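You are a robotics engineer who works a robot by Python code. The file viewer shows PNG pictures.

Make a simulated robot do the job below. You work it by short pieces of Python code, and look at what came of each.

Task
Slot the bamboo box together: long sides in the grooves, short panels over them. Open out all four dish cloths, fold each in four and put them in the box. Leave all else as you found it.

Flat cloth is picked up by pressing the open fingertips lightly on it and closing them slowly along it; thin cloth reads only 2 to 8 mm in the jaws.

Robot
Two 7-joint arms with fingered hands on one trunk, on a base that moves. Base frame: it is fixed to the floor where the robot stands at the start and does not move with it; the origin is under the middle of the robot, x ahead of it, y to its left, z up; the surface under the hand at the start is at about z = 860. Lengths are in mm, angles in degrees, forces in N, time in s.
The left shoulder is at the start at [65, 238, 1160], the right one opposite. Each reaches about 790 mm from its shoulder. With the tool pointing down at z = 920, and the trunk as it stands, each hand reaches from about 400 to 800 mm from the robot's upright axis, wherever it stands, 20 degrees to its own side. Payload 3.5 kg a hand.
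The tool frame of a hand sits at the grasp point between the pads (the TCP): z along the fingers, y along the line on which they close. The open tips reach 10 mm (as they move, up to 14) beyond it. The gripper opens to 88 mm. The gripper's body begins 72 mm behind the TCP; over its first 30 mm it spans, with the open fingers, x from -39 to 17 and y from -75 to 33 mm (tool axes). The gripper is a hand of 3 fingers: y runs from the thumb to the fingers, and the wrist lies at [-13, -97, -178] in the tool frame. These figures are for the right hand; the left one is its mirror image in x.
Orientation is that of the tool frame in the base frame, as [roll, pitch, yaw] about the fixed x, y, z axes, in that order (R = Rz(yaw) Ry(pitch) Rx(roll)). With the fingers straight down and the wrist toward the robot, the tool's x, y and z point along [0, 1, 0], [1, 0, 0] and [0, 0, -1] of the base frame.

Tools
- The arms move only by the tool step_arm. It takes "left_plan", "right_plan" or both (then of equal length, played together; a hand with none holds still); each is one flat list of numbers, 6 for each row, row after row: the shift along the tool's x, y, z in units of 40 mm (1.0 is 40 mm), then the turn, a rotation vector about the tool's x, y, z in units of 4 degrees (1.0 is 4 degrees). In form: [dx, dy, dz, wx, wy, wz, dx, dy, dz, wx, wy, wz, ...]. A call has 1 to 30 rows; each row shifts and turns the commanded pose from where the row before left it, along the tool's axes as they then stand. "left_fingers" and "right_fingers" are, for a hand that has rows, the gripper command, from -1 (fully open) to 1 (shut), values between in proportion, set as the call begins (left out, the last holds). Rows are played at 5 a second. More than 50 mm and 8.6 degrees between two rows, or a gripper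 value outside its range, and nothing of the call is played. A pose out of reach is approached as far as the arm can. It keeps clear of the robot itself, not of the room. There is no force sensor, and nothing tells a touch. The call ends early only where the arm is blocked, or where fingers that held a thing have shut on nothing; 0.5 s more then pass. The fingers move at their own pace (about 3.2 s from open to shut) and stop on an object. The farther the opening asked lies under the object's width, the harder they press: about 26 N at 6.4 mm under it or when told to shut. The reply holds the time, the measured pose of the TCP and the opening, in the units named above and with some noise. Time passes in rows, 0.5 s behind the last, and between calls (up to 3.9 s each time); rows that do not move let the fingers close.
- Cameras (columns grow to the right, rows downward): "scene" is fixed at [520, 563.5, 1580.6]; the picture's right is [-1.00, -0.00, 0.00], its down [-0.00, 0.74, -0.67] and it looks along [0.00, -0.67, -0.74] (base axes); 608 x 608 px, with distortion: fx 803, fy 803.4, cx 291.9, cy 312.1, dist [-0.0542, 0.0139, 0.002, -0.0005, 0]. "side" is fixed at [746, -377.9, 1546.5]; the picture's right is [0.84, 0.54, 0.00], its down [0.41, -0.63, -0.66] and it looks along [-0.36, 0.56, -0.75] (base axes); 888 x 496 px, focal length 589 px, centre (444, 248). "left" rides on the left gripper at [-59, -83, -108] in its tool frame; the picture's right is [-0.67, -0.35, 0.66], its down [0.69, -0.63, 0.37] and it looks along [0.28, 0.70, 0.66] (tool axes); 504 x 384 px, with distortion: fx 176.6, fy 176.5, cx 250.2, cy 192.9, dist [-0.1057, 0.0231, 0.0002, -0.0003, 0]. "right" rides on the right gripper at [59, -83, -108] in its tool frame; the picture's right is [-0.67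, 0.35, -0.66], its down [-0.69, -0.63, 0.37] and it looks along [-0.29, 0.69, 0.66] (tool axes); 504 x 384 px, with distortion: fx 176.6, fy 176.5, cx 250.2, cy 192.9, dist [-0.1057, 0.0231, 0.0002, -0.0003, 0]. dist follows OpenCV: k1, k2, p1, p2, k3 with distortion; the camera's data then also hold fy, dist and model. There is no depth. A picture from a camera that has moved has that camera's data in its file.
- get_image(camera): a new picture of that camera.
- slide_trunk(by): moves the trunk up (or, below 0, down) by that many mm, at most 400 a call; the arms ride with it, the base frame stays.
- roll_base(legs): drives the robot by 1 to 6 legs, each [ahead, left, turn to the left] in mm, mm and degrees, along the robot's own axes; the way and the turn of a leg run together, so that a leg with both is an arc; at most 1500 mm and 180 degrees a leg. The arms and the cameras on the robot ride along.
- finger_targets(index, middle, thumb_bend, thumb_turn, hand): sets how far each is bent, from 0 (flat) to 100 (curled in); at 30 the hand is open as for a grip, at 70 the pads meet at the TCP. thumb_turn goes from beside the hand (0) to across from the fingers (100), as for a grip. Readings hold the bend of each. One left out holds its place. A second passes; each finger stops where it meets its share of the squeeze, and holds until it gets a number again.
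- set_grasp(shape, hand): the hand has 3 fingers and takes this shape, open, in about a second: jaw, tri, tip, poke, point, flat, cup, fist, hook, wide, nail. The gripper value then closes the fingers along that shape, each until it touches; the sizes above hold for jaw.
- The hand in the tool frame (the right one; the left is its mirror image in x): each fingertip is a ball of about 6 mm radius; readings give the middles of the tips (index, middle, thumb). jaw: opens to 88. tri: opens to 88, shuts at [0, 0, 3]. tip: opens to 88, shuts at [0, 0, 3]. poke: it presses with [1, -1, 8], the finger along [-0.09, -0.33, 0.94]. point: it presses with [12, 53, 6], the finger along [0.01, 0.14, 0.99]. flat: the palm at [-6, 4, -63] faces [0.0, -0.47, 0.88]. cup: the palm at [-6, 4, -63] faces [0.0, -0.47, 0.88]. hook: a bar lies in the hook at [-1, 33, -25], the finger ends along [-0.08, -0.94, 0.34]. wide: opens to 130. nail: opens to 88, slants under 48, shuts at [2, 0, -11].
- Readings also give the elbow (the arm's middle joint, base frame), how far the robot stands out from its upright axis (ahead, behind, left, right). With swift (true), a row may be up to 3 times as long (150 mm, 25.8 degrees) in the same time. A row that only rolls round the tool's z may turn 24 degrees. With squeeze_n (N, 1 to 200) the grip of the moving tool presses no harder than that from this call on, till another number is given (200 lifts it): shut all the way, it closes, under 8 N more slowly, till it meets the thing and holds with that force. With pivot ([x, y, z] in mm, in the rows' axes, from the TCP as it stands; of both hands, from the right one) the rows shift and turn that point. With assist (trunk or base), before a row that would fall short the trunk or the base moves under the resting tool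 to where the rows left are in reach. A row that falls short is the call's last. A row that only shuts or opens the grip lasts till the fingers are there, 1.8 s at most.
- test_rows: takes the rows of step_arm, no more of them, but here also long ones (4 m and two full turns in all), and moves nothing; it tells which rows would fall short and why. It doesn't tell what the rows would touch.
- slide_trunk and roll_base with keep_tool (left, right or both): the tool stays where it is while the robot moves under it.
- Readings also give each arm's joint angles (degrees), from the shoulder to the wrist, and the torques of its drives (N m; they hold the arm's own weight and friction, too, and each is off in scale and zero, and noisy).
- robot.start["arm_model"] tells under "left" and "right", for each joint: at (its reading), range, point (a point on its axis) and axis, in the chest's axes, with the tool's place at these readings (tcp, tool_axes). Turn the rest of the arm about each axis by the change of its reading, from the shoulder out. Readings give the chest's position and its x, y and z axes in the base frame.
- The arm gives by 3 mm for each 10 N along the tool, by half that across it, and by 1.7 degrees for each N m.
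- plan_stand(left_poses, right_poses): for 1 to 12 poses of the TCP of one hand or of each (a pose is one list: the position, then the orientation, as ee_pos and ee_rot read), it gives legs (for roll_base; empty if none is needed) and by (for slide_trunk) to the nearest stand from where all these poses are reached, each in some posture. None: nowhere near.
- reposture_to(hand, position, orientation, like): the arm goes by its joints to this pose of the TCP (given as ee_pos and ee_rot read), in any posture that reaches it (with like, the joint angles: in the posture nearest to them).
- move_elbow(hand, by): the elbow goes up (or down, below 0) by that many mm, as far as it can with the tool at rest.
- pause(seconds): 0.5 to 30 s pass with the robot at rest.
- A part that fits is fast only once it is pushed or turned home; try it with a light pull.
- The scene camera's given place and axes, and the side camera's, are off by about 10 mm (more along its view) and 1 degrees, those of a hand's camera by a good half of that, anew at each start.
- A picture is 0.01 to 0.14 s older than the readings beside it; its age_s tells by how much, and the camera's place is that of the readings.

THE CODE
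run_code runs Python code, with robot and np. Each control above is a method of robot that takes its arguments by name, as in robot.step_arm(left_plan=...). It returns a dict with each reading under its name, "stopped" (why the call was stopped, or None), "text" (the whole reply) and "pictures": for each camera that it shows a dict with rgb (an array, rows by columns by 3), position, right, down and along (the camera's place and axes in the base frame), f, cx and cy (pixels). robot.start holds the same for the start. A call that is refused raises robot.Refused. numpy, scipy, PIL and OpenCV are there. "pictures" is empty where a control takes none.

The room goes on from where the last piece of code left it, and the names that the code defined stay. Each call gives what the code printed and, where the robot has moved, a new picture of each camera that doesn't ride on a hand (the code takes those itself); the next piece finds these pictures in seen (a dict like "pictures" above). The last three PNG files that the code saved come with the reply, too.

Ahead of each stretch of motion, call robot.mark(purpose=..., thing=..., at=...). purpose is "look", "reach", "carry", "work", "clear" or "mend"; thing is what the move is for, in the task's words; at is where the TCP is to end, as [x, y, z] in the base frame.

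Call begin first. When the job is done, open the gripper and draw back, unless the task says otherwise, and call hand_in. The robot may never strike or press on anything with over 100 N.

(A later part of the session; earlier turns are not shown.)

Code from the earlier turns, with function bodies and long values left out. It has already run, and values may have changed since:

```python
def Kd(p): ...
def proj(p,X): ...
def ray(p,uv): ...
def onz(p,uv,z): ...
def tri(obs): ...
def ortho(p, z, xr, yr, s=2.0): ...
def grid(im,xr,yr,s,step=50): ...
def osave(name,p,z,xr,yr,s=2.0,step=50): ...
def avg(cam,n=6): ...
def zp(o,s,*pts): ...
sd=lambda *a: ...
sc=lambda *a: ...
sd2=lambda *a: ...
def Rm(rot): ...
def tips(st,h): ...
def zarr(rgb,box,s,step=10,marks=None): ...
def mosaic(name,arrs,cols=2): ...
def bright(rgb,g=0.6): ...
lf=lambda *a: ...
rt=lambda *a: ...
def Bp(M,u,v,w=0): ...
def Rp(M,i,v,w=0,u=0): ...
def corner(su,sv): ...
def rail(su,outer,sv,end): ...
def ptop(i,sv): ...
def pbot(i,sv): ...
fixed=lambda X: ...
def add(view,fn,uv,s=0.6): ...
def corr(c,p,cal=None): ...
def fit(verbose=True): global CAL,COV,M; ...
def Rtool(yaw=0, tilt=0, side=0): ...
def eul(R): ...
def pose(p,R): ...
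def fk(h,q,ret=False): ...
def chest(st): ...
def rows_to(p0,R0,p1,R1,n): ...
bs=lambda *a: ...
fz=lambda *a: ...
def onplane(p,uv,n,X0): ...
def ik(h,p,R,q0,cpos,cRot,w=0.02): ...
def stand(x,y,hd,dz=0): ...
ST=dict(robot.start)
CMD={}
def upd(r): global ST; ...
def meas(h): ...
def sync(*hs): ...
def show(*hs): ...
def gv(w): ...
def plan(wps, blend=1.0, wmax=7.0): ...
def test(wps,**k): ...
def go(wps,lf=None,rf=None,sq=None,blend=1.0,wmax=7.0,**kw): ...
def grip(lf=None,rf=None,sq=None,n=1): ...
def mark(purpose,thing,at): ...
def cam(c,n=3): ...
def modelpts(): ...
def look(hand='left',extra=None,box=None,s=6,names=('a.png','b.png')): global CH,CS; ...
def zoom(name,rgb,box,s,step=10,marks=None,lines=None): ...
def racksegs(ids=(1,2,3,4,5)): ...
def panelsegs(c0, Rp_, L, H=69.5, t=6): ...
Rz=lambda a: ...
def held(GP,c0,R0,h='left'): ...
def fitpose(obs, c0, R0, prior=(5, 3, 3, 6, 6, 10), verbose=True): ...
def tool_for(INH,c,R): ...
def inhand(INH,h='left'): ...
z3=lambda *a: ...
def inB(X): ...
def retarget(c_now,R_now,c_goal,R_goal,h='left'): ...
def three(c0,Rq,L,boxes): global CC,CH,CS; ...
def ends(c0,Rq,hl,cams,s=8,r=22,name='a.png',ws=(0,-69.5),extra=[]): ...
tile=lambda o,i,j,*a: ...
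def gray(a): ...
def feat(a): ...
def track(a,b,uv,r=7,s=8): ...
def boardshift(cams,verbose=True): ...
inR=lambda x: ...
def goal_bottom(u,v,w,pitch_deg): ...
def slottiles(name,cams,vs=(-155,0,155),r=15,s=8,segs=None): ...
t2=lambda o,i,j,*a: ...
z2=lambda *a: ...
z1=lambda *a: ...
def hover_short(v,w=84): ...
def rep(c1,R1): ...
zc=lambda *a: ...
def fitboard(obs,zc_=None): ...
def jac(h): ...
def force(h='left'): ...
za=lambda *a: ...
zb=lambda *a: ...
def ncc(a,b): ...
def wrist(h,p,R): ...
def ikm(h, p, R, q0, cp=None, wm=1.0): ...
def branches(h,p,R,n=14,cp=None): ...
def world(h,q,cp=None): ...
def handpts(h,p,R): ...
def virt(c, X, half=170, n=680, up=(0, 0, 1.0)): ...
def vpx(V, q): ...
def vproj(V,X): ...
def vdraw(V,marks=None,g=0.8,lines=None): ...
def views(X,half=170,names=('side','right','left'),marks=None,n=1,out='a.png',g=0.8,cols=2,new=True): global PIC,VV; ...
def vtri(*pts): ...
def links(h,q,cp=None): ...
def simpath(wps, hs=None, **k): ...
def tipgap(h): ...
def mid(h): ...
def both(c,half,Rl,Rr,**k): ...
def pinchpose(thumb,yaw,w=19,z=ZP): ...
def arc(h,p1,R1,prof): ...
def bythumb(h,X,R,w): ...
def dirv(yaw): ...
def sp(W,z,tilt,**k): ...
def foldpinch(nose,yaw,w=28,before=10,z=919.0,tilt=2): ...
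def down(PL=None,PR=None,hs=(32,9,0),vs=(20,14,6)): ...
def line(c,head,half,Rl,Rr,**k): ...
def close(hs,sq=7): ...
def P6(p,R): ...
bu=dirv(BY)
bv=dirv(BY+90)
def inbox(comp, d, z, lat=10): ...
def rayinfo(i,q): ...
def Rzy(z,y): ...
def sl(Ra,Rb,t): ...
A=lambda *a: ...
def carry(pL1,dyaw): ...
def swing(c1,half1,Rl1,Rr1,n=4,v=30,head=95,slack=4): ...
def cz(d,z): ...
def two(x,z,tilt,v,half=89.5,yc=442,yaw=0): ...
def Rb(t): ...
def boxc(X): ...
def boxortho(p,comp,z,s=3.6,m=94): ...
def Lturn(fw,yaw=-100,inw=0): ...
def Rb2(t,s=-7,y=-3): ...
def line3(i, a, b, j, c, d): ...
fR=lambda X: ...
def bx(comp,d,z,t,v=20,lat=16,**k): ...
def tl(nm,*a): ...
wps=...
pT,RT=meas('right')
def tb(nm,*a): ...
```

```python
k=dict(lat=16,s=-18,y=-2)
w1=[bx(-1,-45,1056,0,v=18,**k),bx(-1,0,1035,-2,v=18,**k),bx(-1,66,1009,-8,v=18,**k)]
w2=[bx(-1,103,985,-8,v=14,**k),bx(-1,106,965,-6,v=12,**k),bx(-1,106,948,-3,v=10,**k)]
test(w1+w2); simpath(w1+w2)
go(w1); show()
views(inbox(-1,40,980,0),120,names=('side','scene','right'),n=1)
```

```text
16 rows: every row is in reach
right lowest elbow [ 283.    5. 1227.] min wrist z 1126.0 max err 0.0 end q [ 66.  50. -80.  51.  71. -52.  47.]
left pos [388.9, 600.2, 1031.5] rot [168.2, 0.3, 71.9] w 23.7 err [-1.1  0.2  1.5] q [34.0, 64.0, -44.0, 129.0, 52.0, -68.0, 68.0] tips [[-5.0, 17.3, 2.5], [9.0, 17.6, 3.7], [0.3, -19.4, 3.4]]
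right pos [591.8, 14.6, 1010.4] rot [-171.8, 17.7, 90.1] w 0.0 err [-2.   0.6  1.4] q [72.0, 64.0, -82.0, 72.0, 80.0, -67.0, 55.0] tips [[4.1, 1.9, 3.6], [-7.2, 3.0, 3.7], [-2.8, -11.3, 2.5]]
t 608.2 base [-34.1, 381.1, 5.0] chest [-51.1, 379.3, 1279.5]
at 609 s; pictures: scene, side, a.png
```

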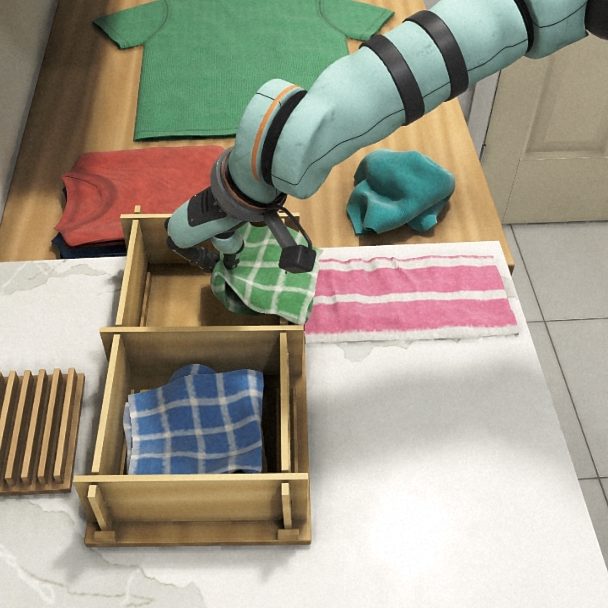

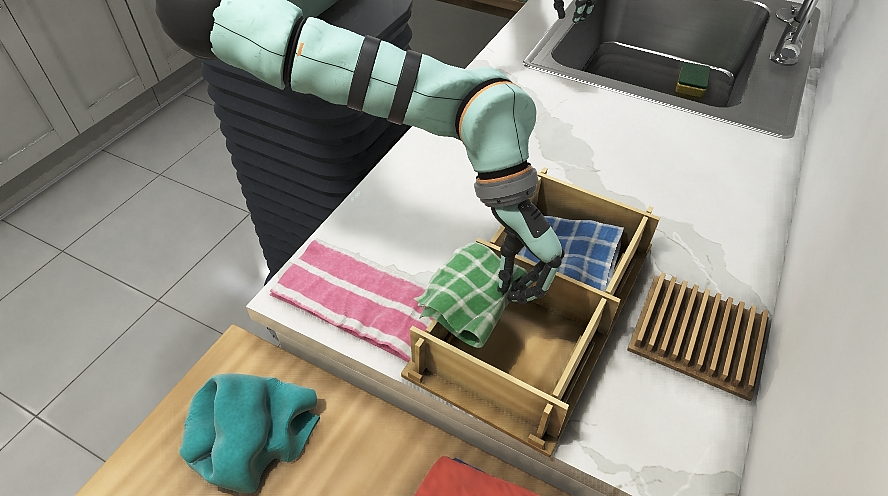

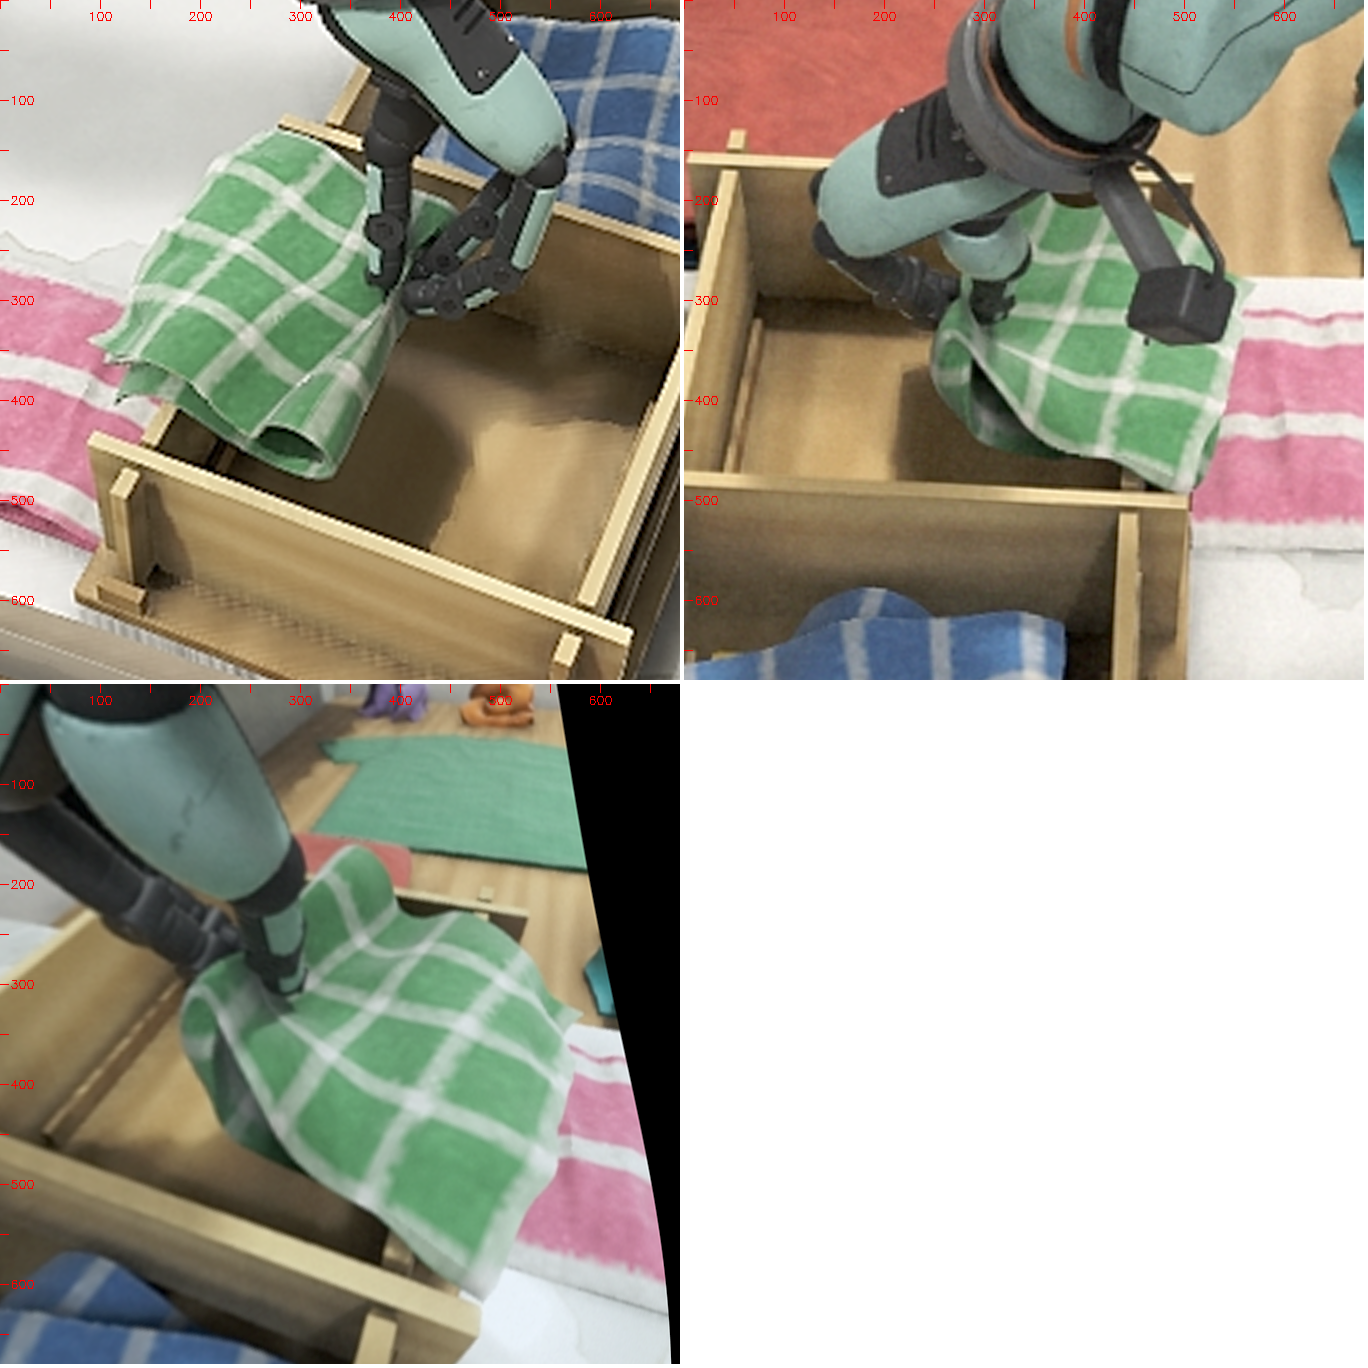

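```python
k=dict(lat=14,s=-16,y=-2)
w2=[bx(-1,105,986,-8,v=14,**k),bx(-1,107,965,-6,v=12,**k),bx(-1,106,948,-3,v=10,**k)]
go(w2); show()
views(inbox(-1,70,940,0),110,names=('side','scene','right'),n=2)
```

```text
left pos [388.8, 600.2, 1031.5] rot [168.2, 0.3, 71.9] w 23.7 err [-1.2  0.2  1.5] q [34.0, 64.0, -44.0, 129.0, 52.0, -68.0, 68.0] tips [[-5.0, 17.3, 2.5], [9.0, 17.6, 3.7], [0.3, -19.4, 3.4]]
right pos [631.6, 13.8, 948.4] rot [-176.7, 15.8, 89.9] w 0.0 err [-2.3  0.3  0.4] q [66.0, 53.0, -80.0, 54.0, 74.0, -52.0, 46.0] tips [[4.1, 1.9, 3.6], [-7.2, 3.0, 3.7], [-2.8, -11.3, 2.5]]
t 610.9 base [-34.1, 381.1, 5.0] chest [-51.1, 379.3, 1279.5]
at 611 s; pictures: scene, side, a.png
```

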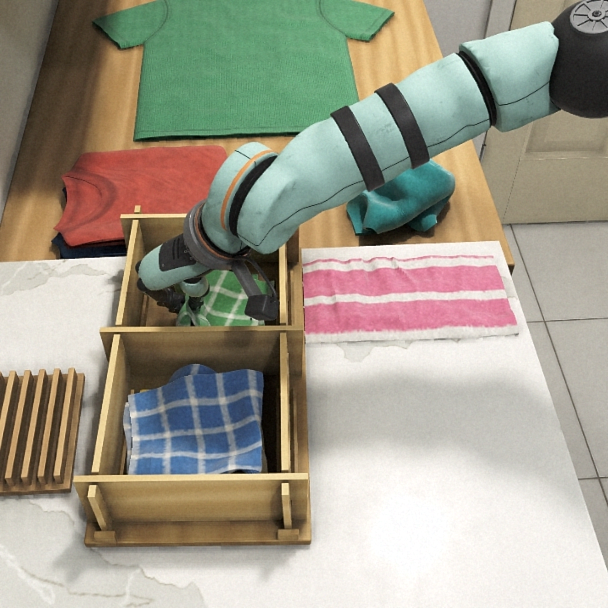

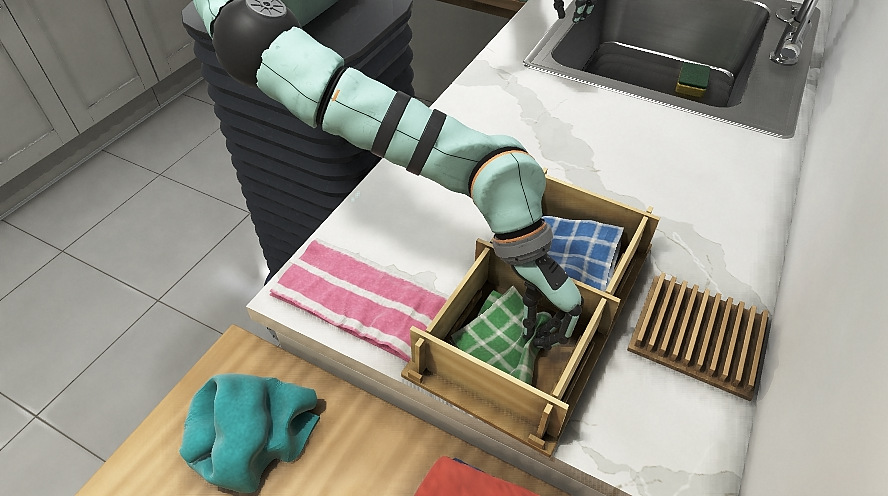

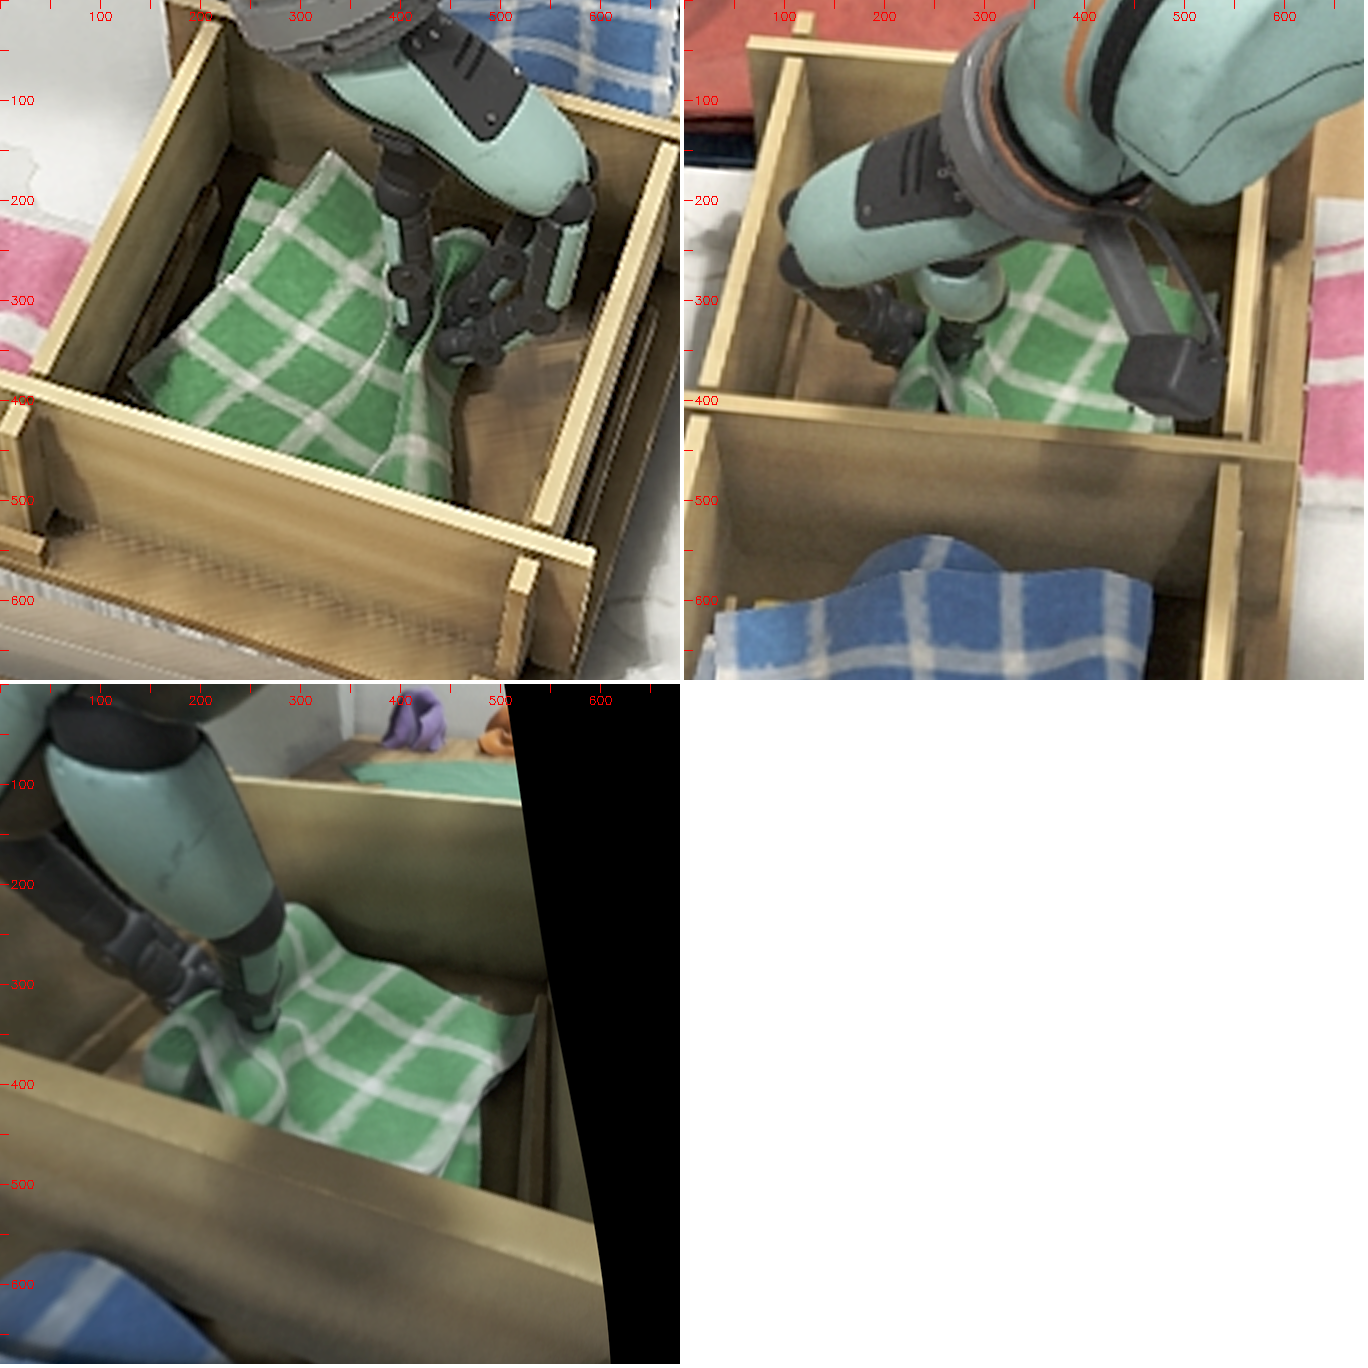

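```python
mark('clear','green dish cloth',inbox(-1,96,1030,20))
go([bx(-1,102,947,-2,v=2,**k)],rf=gv(16))
k2=dict(lat=18,s=-12,y=-2)
go([bx(-1,102,962,-2,v=8,**k),bx(-1,100,1000,-1,v=18,**k2)])
show()
views(inbox(-1,70,940,0),110,names=('side','scene','right'),n=2)
```

```text
left pos [388.8, 600.1, 1031.5] rot [168.2, 0.3, 71.9] w 23.7 err [-1.2  0.1  1.5] q [34.0, 64.0, -44.0, 128.0, 52.0, -68.0, 68.0] tips [[-5.0, 17.3, 2.5], [9.0, 17.6, 3.7], [0.3, -19.4, 3.4]]
right pos [625.0, 16.8, 1001.4] rot [-179.0, 11.8, 89.8] w 17.8 err [-2.7 -0.5  1.4] q [69.0, 61.0, -80.0, 65.0, 77.0, -53.0, 50.0] tips [[5.2, 14.1, 3.2], [-9.2, 13.3, 3.5], [-0.5, -15.3, 2.6]]
t 613.5 base [-34.1, 381.1, 5.0] chest [-51.6, 379.2, 1280.9]
at 613 s; pictures: scene, side, a.png
```

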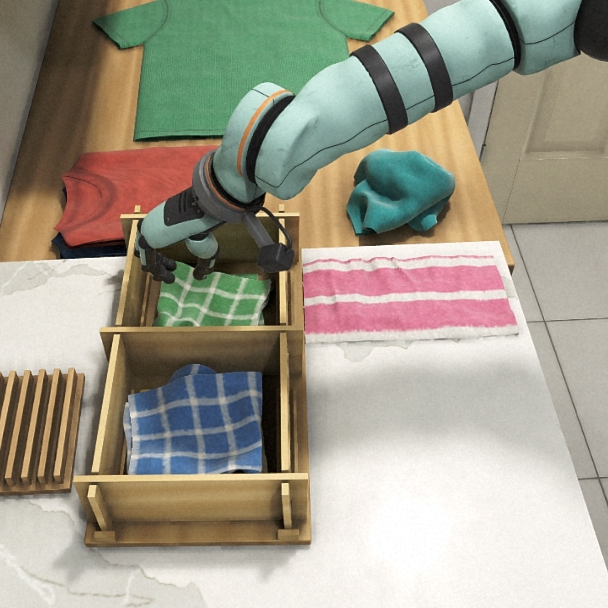

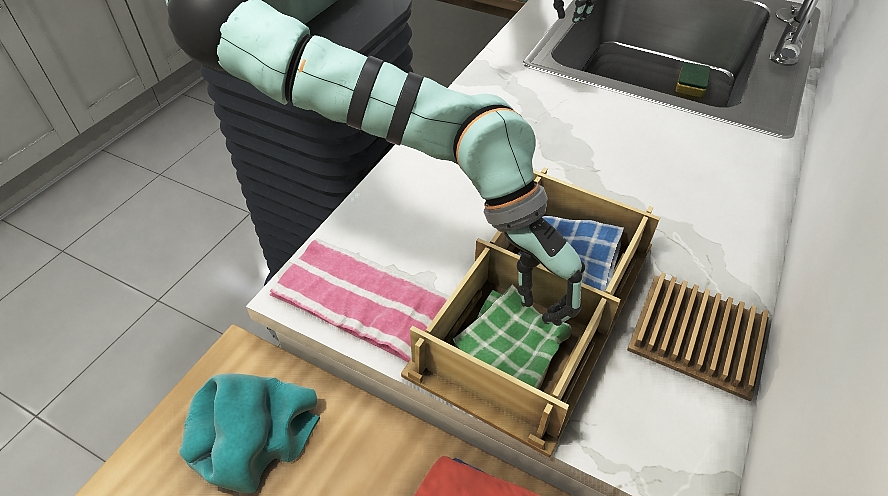

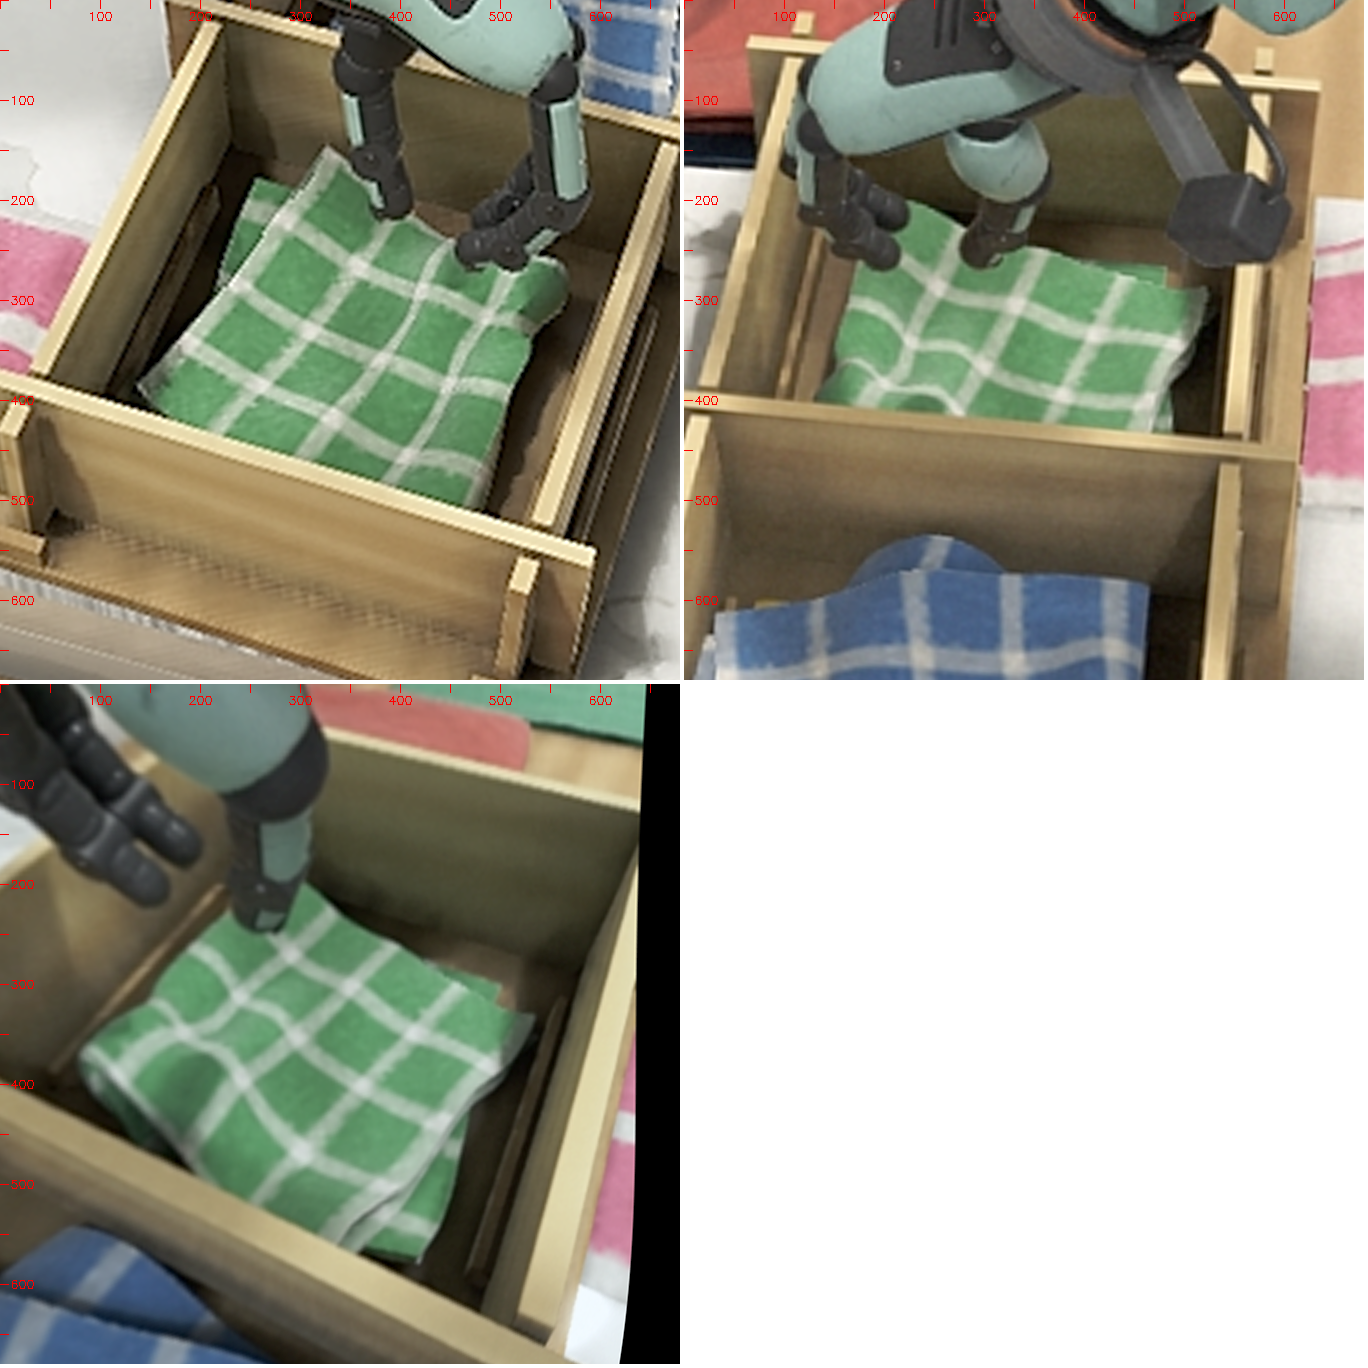

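```python
xr=(260,530); yr=(-125,55)
a=cam('side',4); b=cam('scene',4)
ims=[grid(ortho(p,913,xr,yr,3.6),xr,yr,3.6,step=20) for p in (a,b)]
mosaic('a.png',ims,2)
PIC={'side':a,'scene':b}
views(A(310,-50,913),65,names=('side','scene'),new=False,out='b.png')
views(A(460,-50,913),65,names=('side','scene'),new=False,out='c.png')
```

```text
at 613 s; pictures: a.png, b.png, c.png
```

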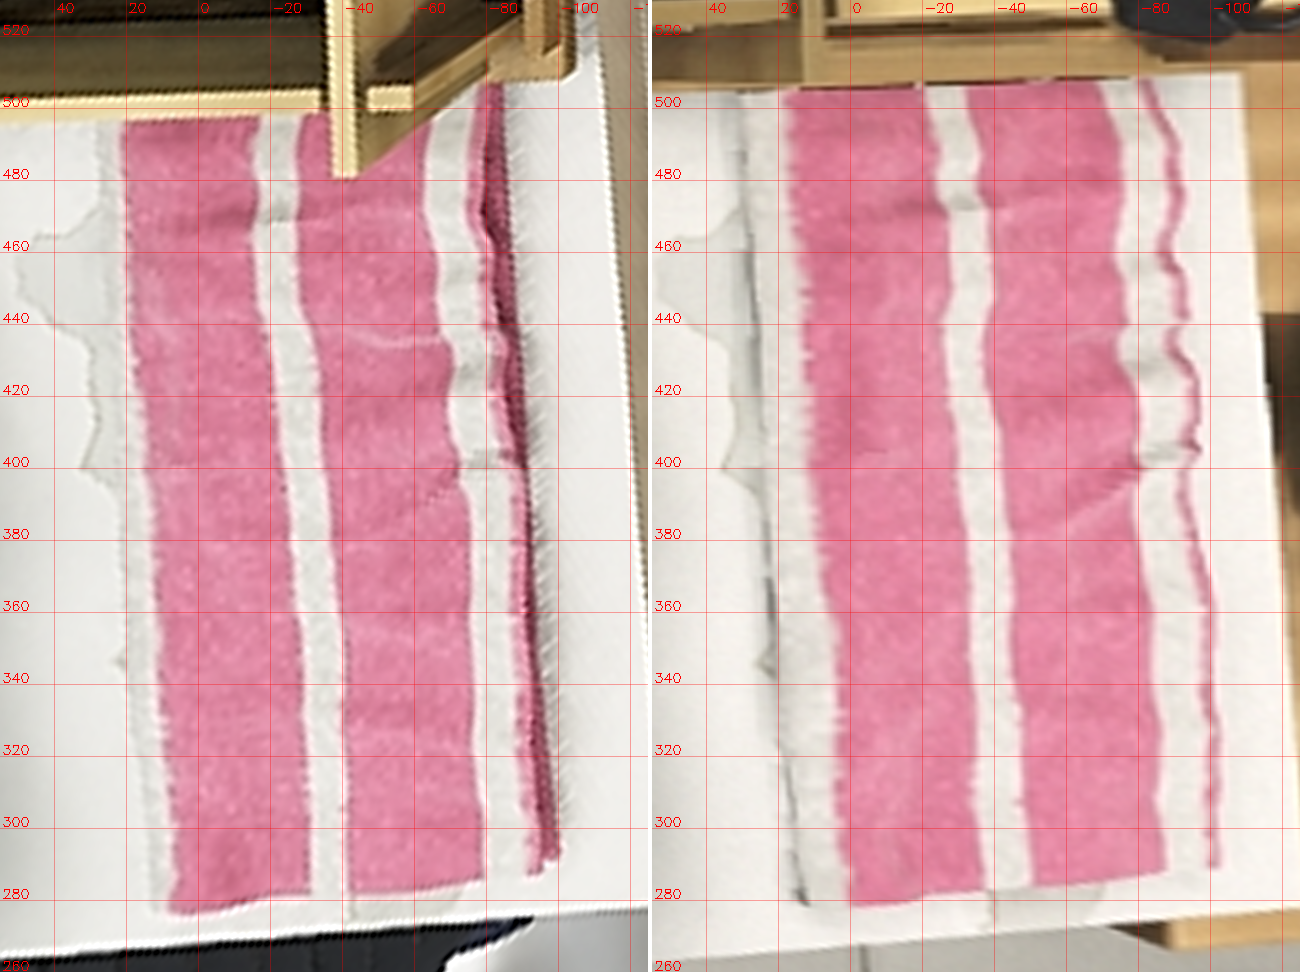

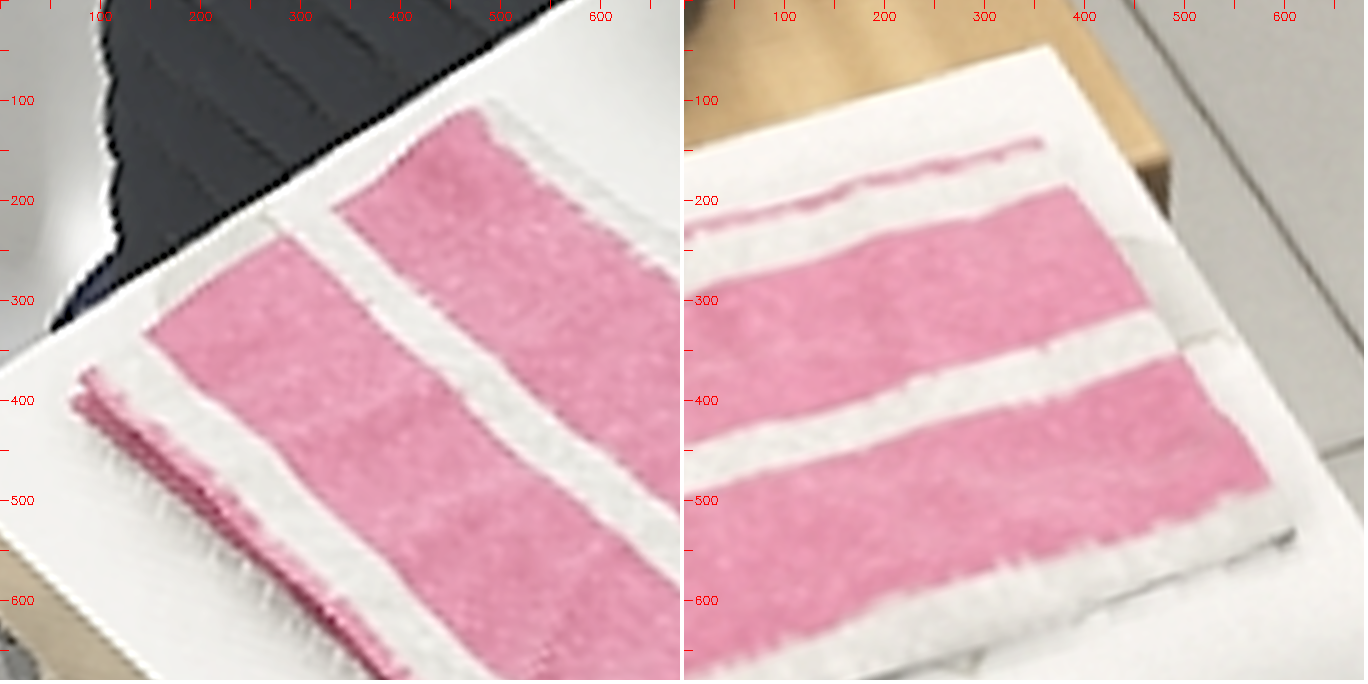

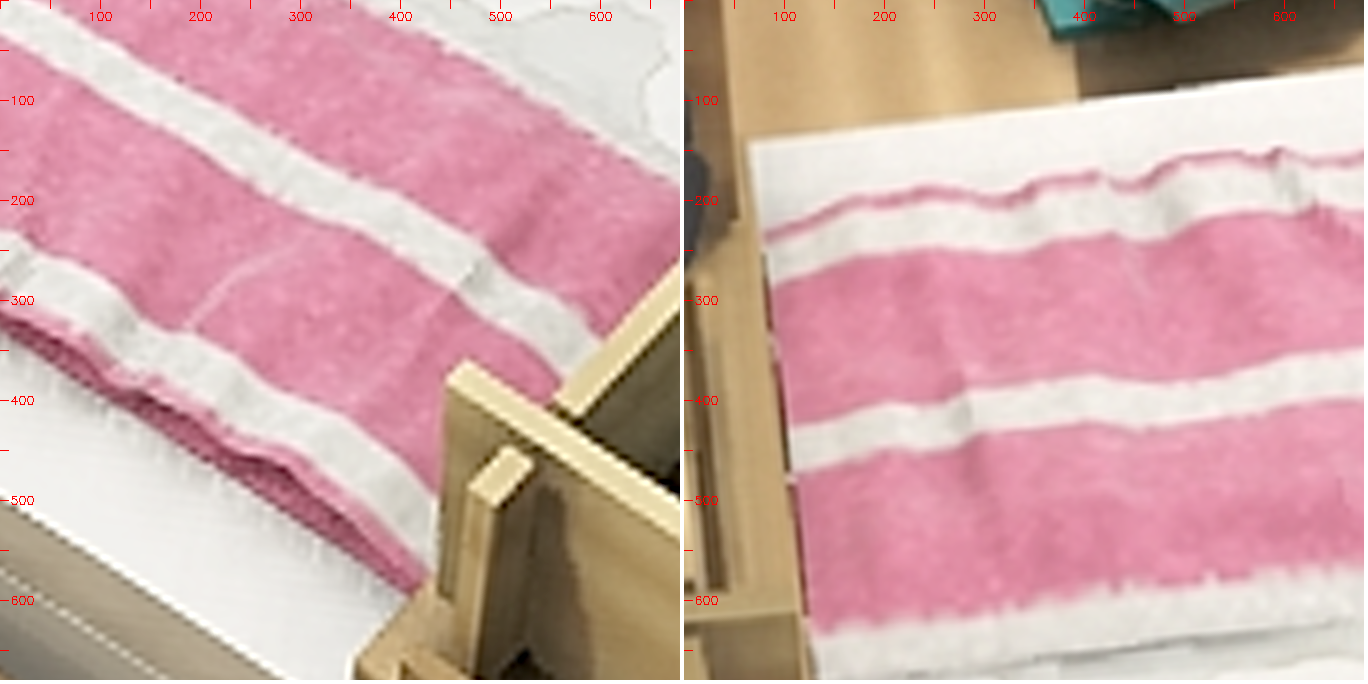

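```python
RP=Rtool(4,0.3)
wps=[dict(right=(A(600,12,1030),Rtool(1,0,-8)),v=26),dict(right=(A(480,-25,1030),Rtool(2,0,-3)),v=40),dict(right=(A(330,-76,968),RP),v=36),dict(right=(A(317,-80,946),RP),v=16)]
test(wps+[dict(right=(A(317,-80,920),RP),v=16)]); simpath(wps)
mark('reach','pink dish cloth, corner of the upper layer',A(316,-80,921))
go(wps,rf=gv(34)); show()
xr=(265,385); yr=(-125,-5)
PIC={k:cam(k,3) for k in ('side','scene','right')}
ims=[grid(ortho(PIC[k],916,xr,yr,5.5),xr,yr,5.5,step=10) for k in PIC]
mosaic('a.png',ims,2)
```

```text
14 rows: every row is in reach
right lowest elbow [ 260.  -41. 1268.] min wrist z 1123.0 max err 0.1 end q [ 35. 109. -85. 117.   0. -15. 109.]
left pos [389.0, 599.5, 1031.4] rot [168.3, 0.2, 72.0] w 23.7 err [-1.  -0.5  1.4] q [34.0, 64.0, -44.0, 128.0, 52.0, -68.0, 67.0] tips [[-5.0, 17.3, 2.5], [9.0, 17.6, 3.7], [0.3, -19.4, 3.4]]
right pos [313.5, -78.9, 946.8] rot [180.0, 0.1, 93.5] w 34.2 err [-3.5  1.1  0.8] q [30.0, 110.0, -81.0, 118.0, 1.0, -16.0, 109.0] tips [[5.4, 23.6, 2.6], [-10.2, 22.8, 3.0], [0.1, -22.9, 1.8]]
t 616.4 base [-34.1, 381.1, 5.0] chest [-53.0, 378.4, 1280.9]
at 616 s; pictures: scene, side, a.png
```

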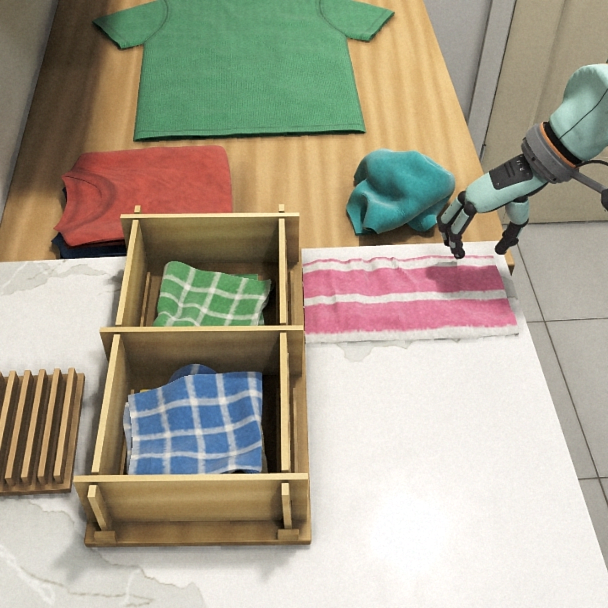

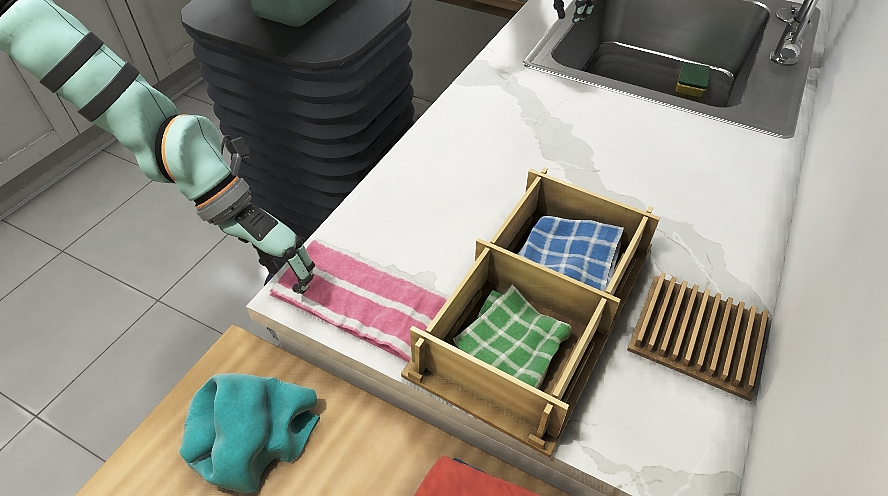

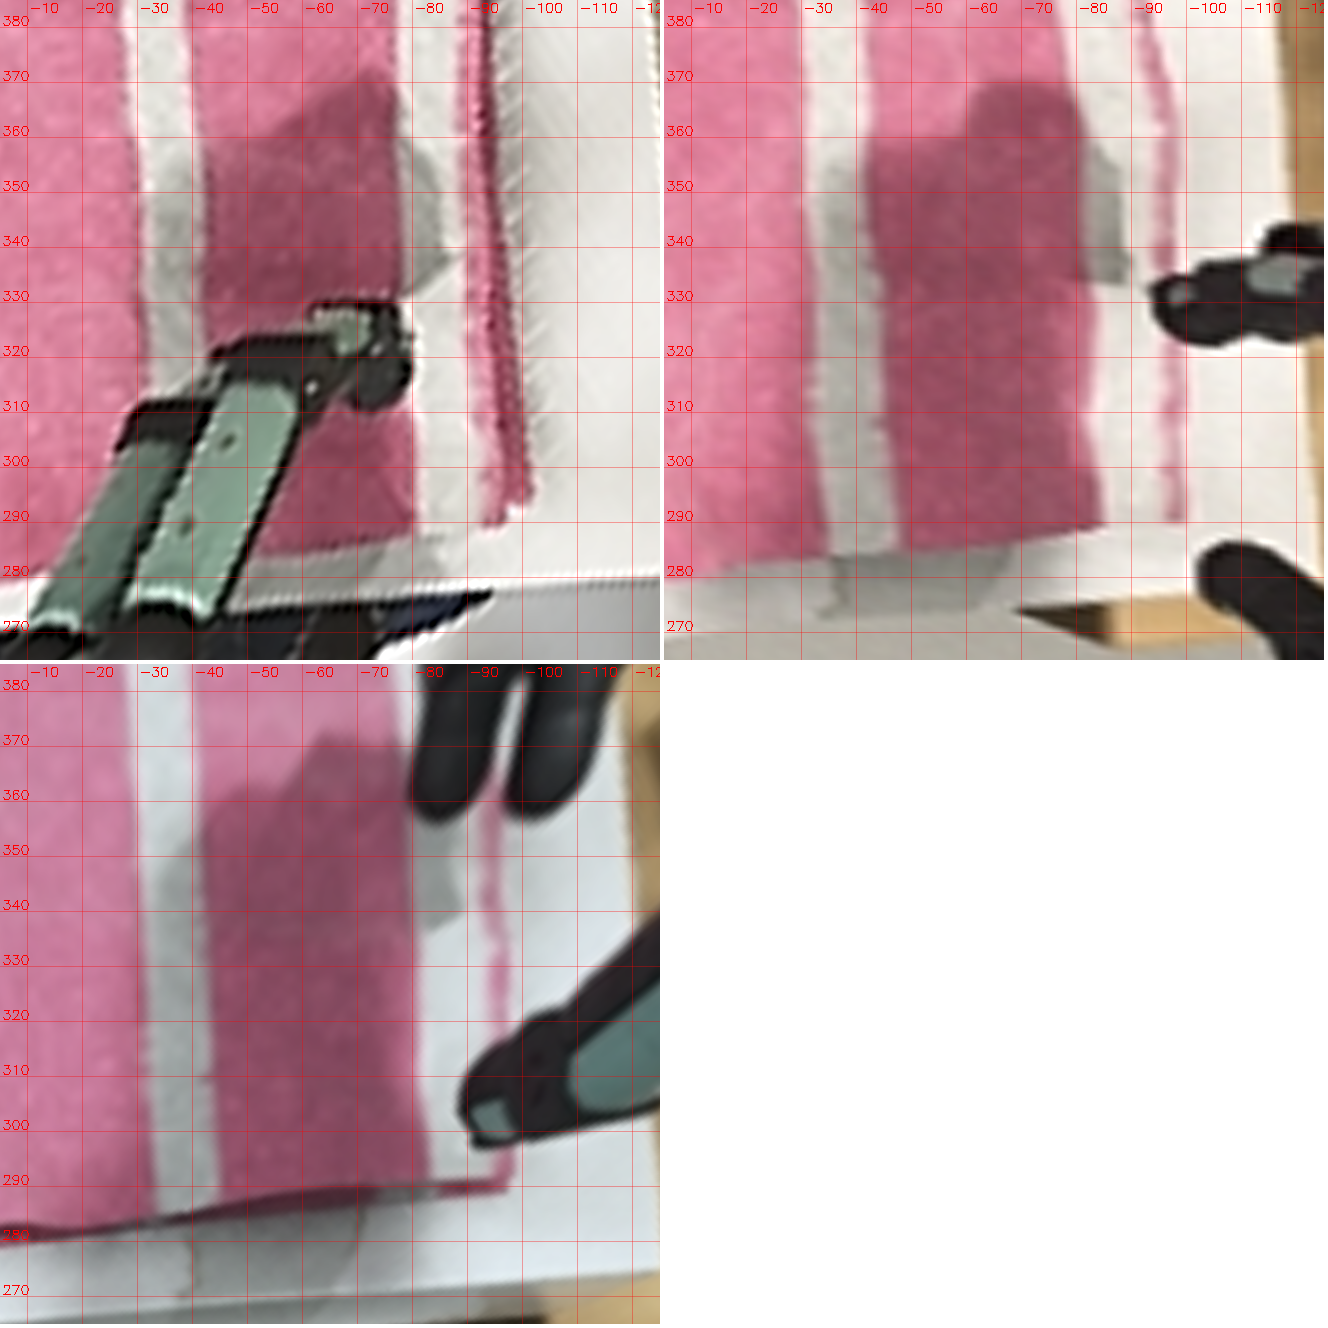

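```python
go([dict(right=(A(321,-81,930),RP),v=12),dict(right=(A(321,-81,921.6),RP),v=5)]); show(); print(tips(ST,'right'))
views(A(318,-80,918),55,names=('side','scene','right'),n=2)
```

```text
left pos [389.0, 599.6, 1031.3] rot [168.3, 0.2, 72.0] w 23.7 err [-1.  -0.4  1.3] q [34.0, 64.0, -44.0, 128.0, 52.0, -68.0, 67.0] tips [[-5.0, 17.3, 2.5], [9.0, 17.6, 3.7], [0.3, -19.4, 3.4]]
right pos [318.0, -80.3, 922.3] rot [-179.9, 0.1, 93.6] w 34.2 err [-3.   0.7  0.7] q [28.0, 105.0, -81.0, 115.0, -3.0, -17.0, 113.0] tips [[5.4, 23.6, 2.6], [-10.2, 22.8, 3.0], [0.1, -22.9, 1.8]]
t 617.7 base [-34.1, 381.1, 5.0] chest [-53.0, 378.4, 1280.9]
[[341.21008718 -73.43369545 919.64939346]
 [341.39054455 -89.05385919 919.27801806]
 [295.13600118 -81.64136122 920.53979891]]
at 618 s; pictures: scene, side, a.png
```

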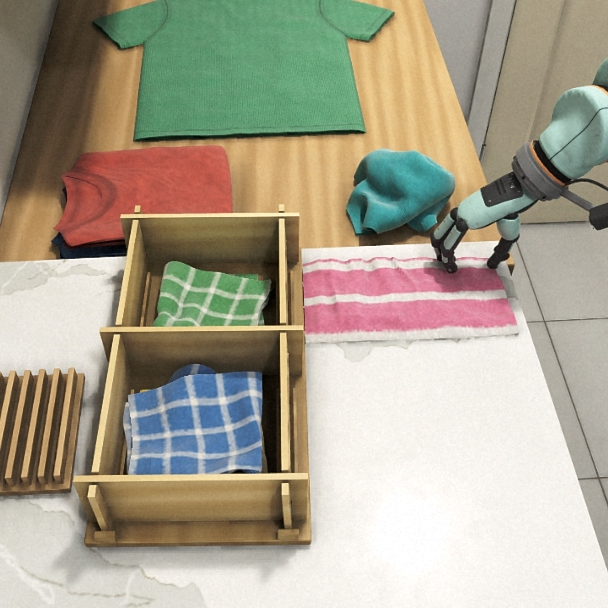

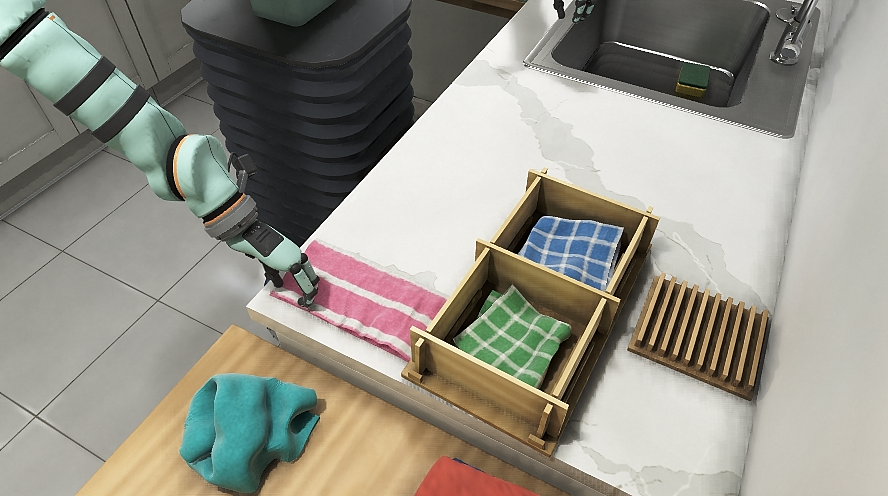

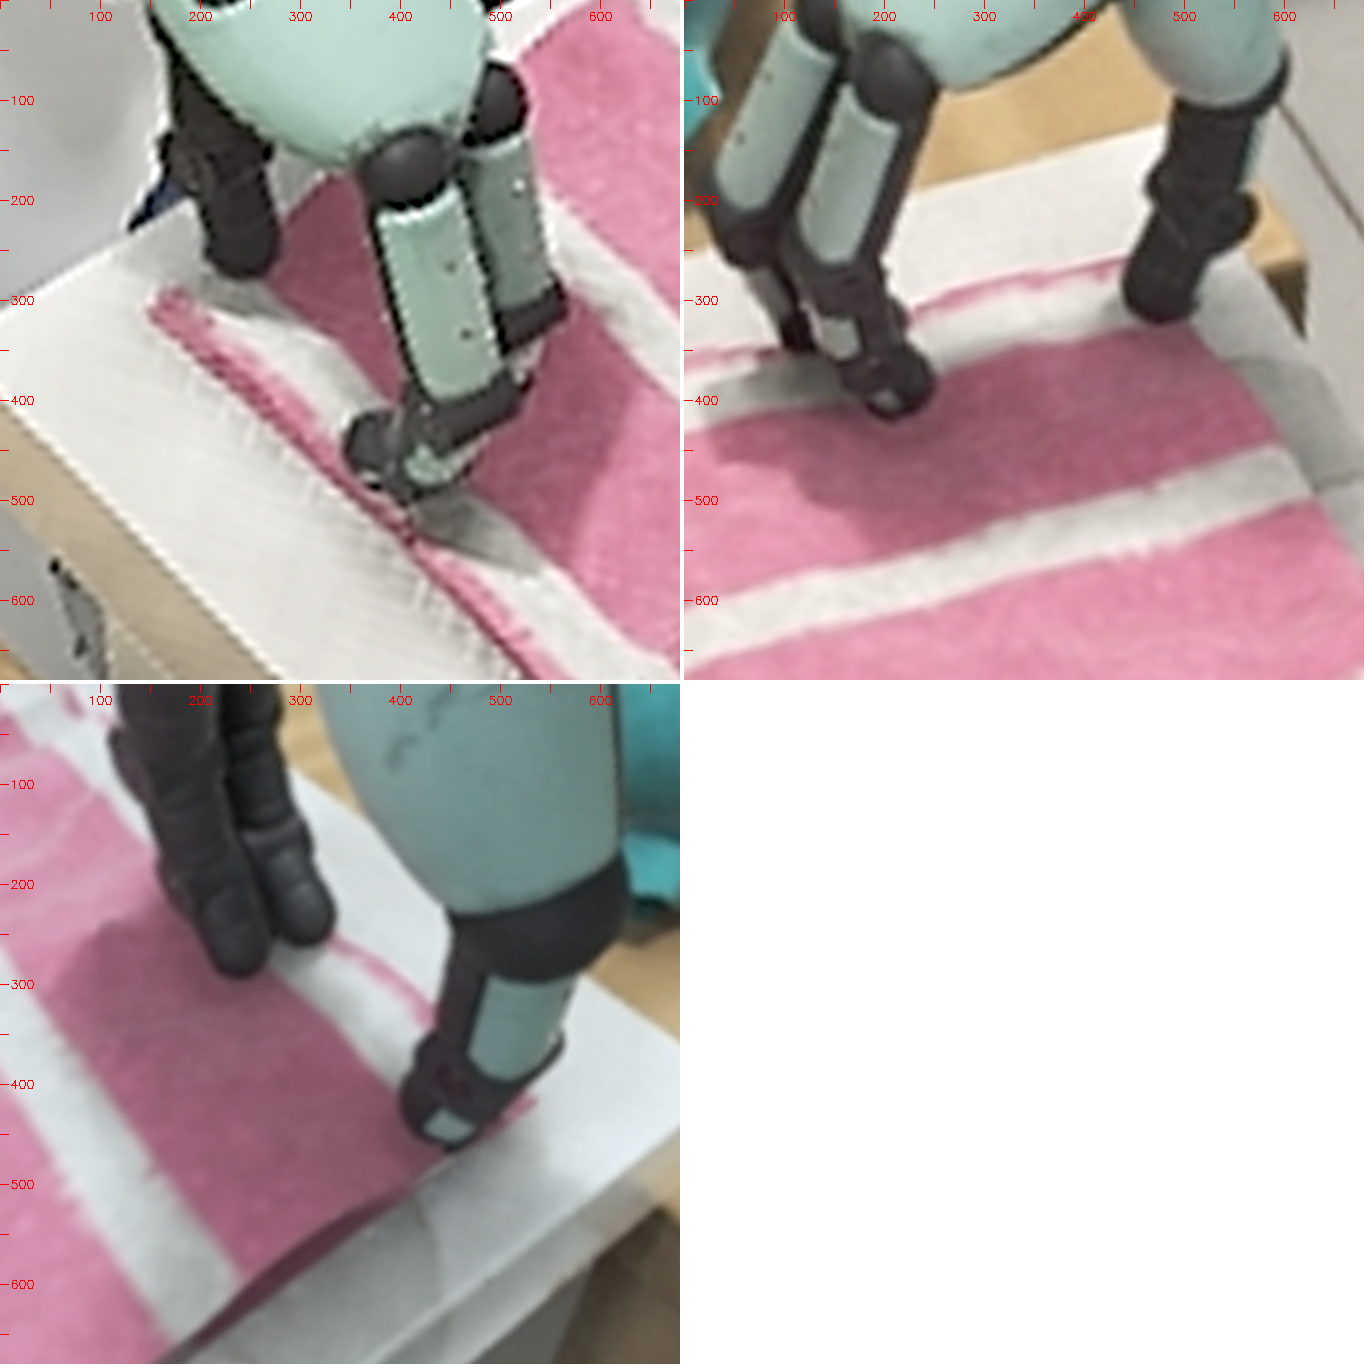

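```python
close(['right'],sq=7); show()
views(A(318,-80,918),55,names=('side','scene','right'),n=2)
```

```text
gap [8.1] 620.3
left pos [388.8, 599.8, 1031.4] rot [168.2, 0.2, 72.0] w 23.7 err [-1.2 -0.2  1.4] q [34.0, 64.0, -44.0, 128.0, 52.0, -68.0, 67.0] tips [[-5.0, 17.3, 2.5], [9.0, 17.6, 3.7], [0.3, -19.4, 3.4]]
right pos [317.9, -80.2, 923.1] rot [-180.0, 0.1, 93.5] w 0.0 err [-3.1  0.8  1.5] q [28.0, 105.0, -81.0, 115.0, -3.0, -17.0, 113.0] tips [[5.6, 4.4, 3.7], [-10.1, -0.2, 4.2], [1.5, -6.0, 3.8]]
t 620.3 base [-34.1, 381.1, 5.0] chest [-53.2, 378.7, 1280.9]
at 620 s; pictures: scene, side, a.png
```

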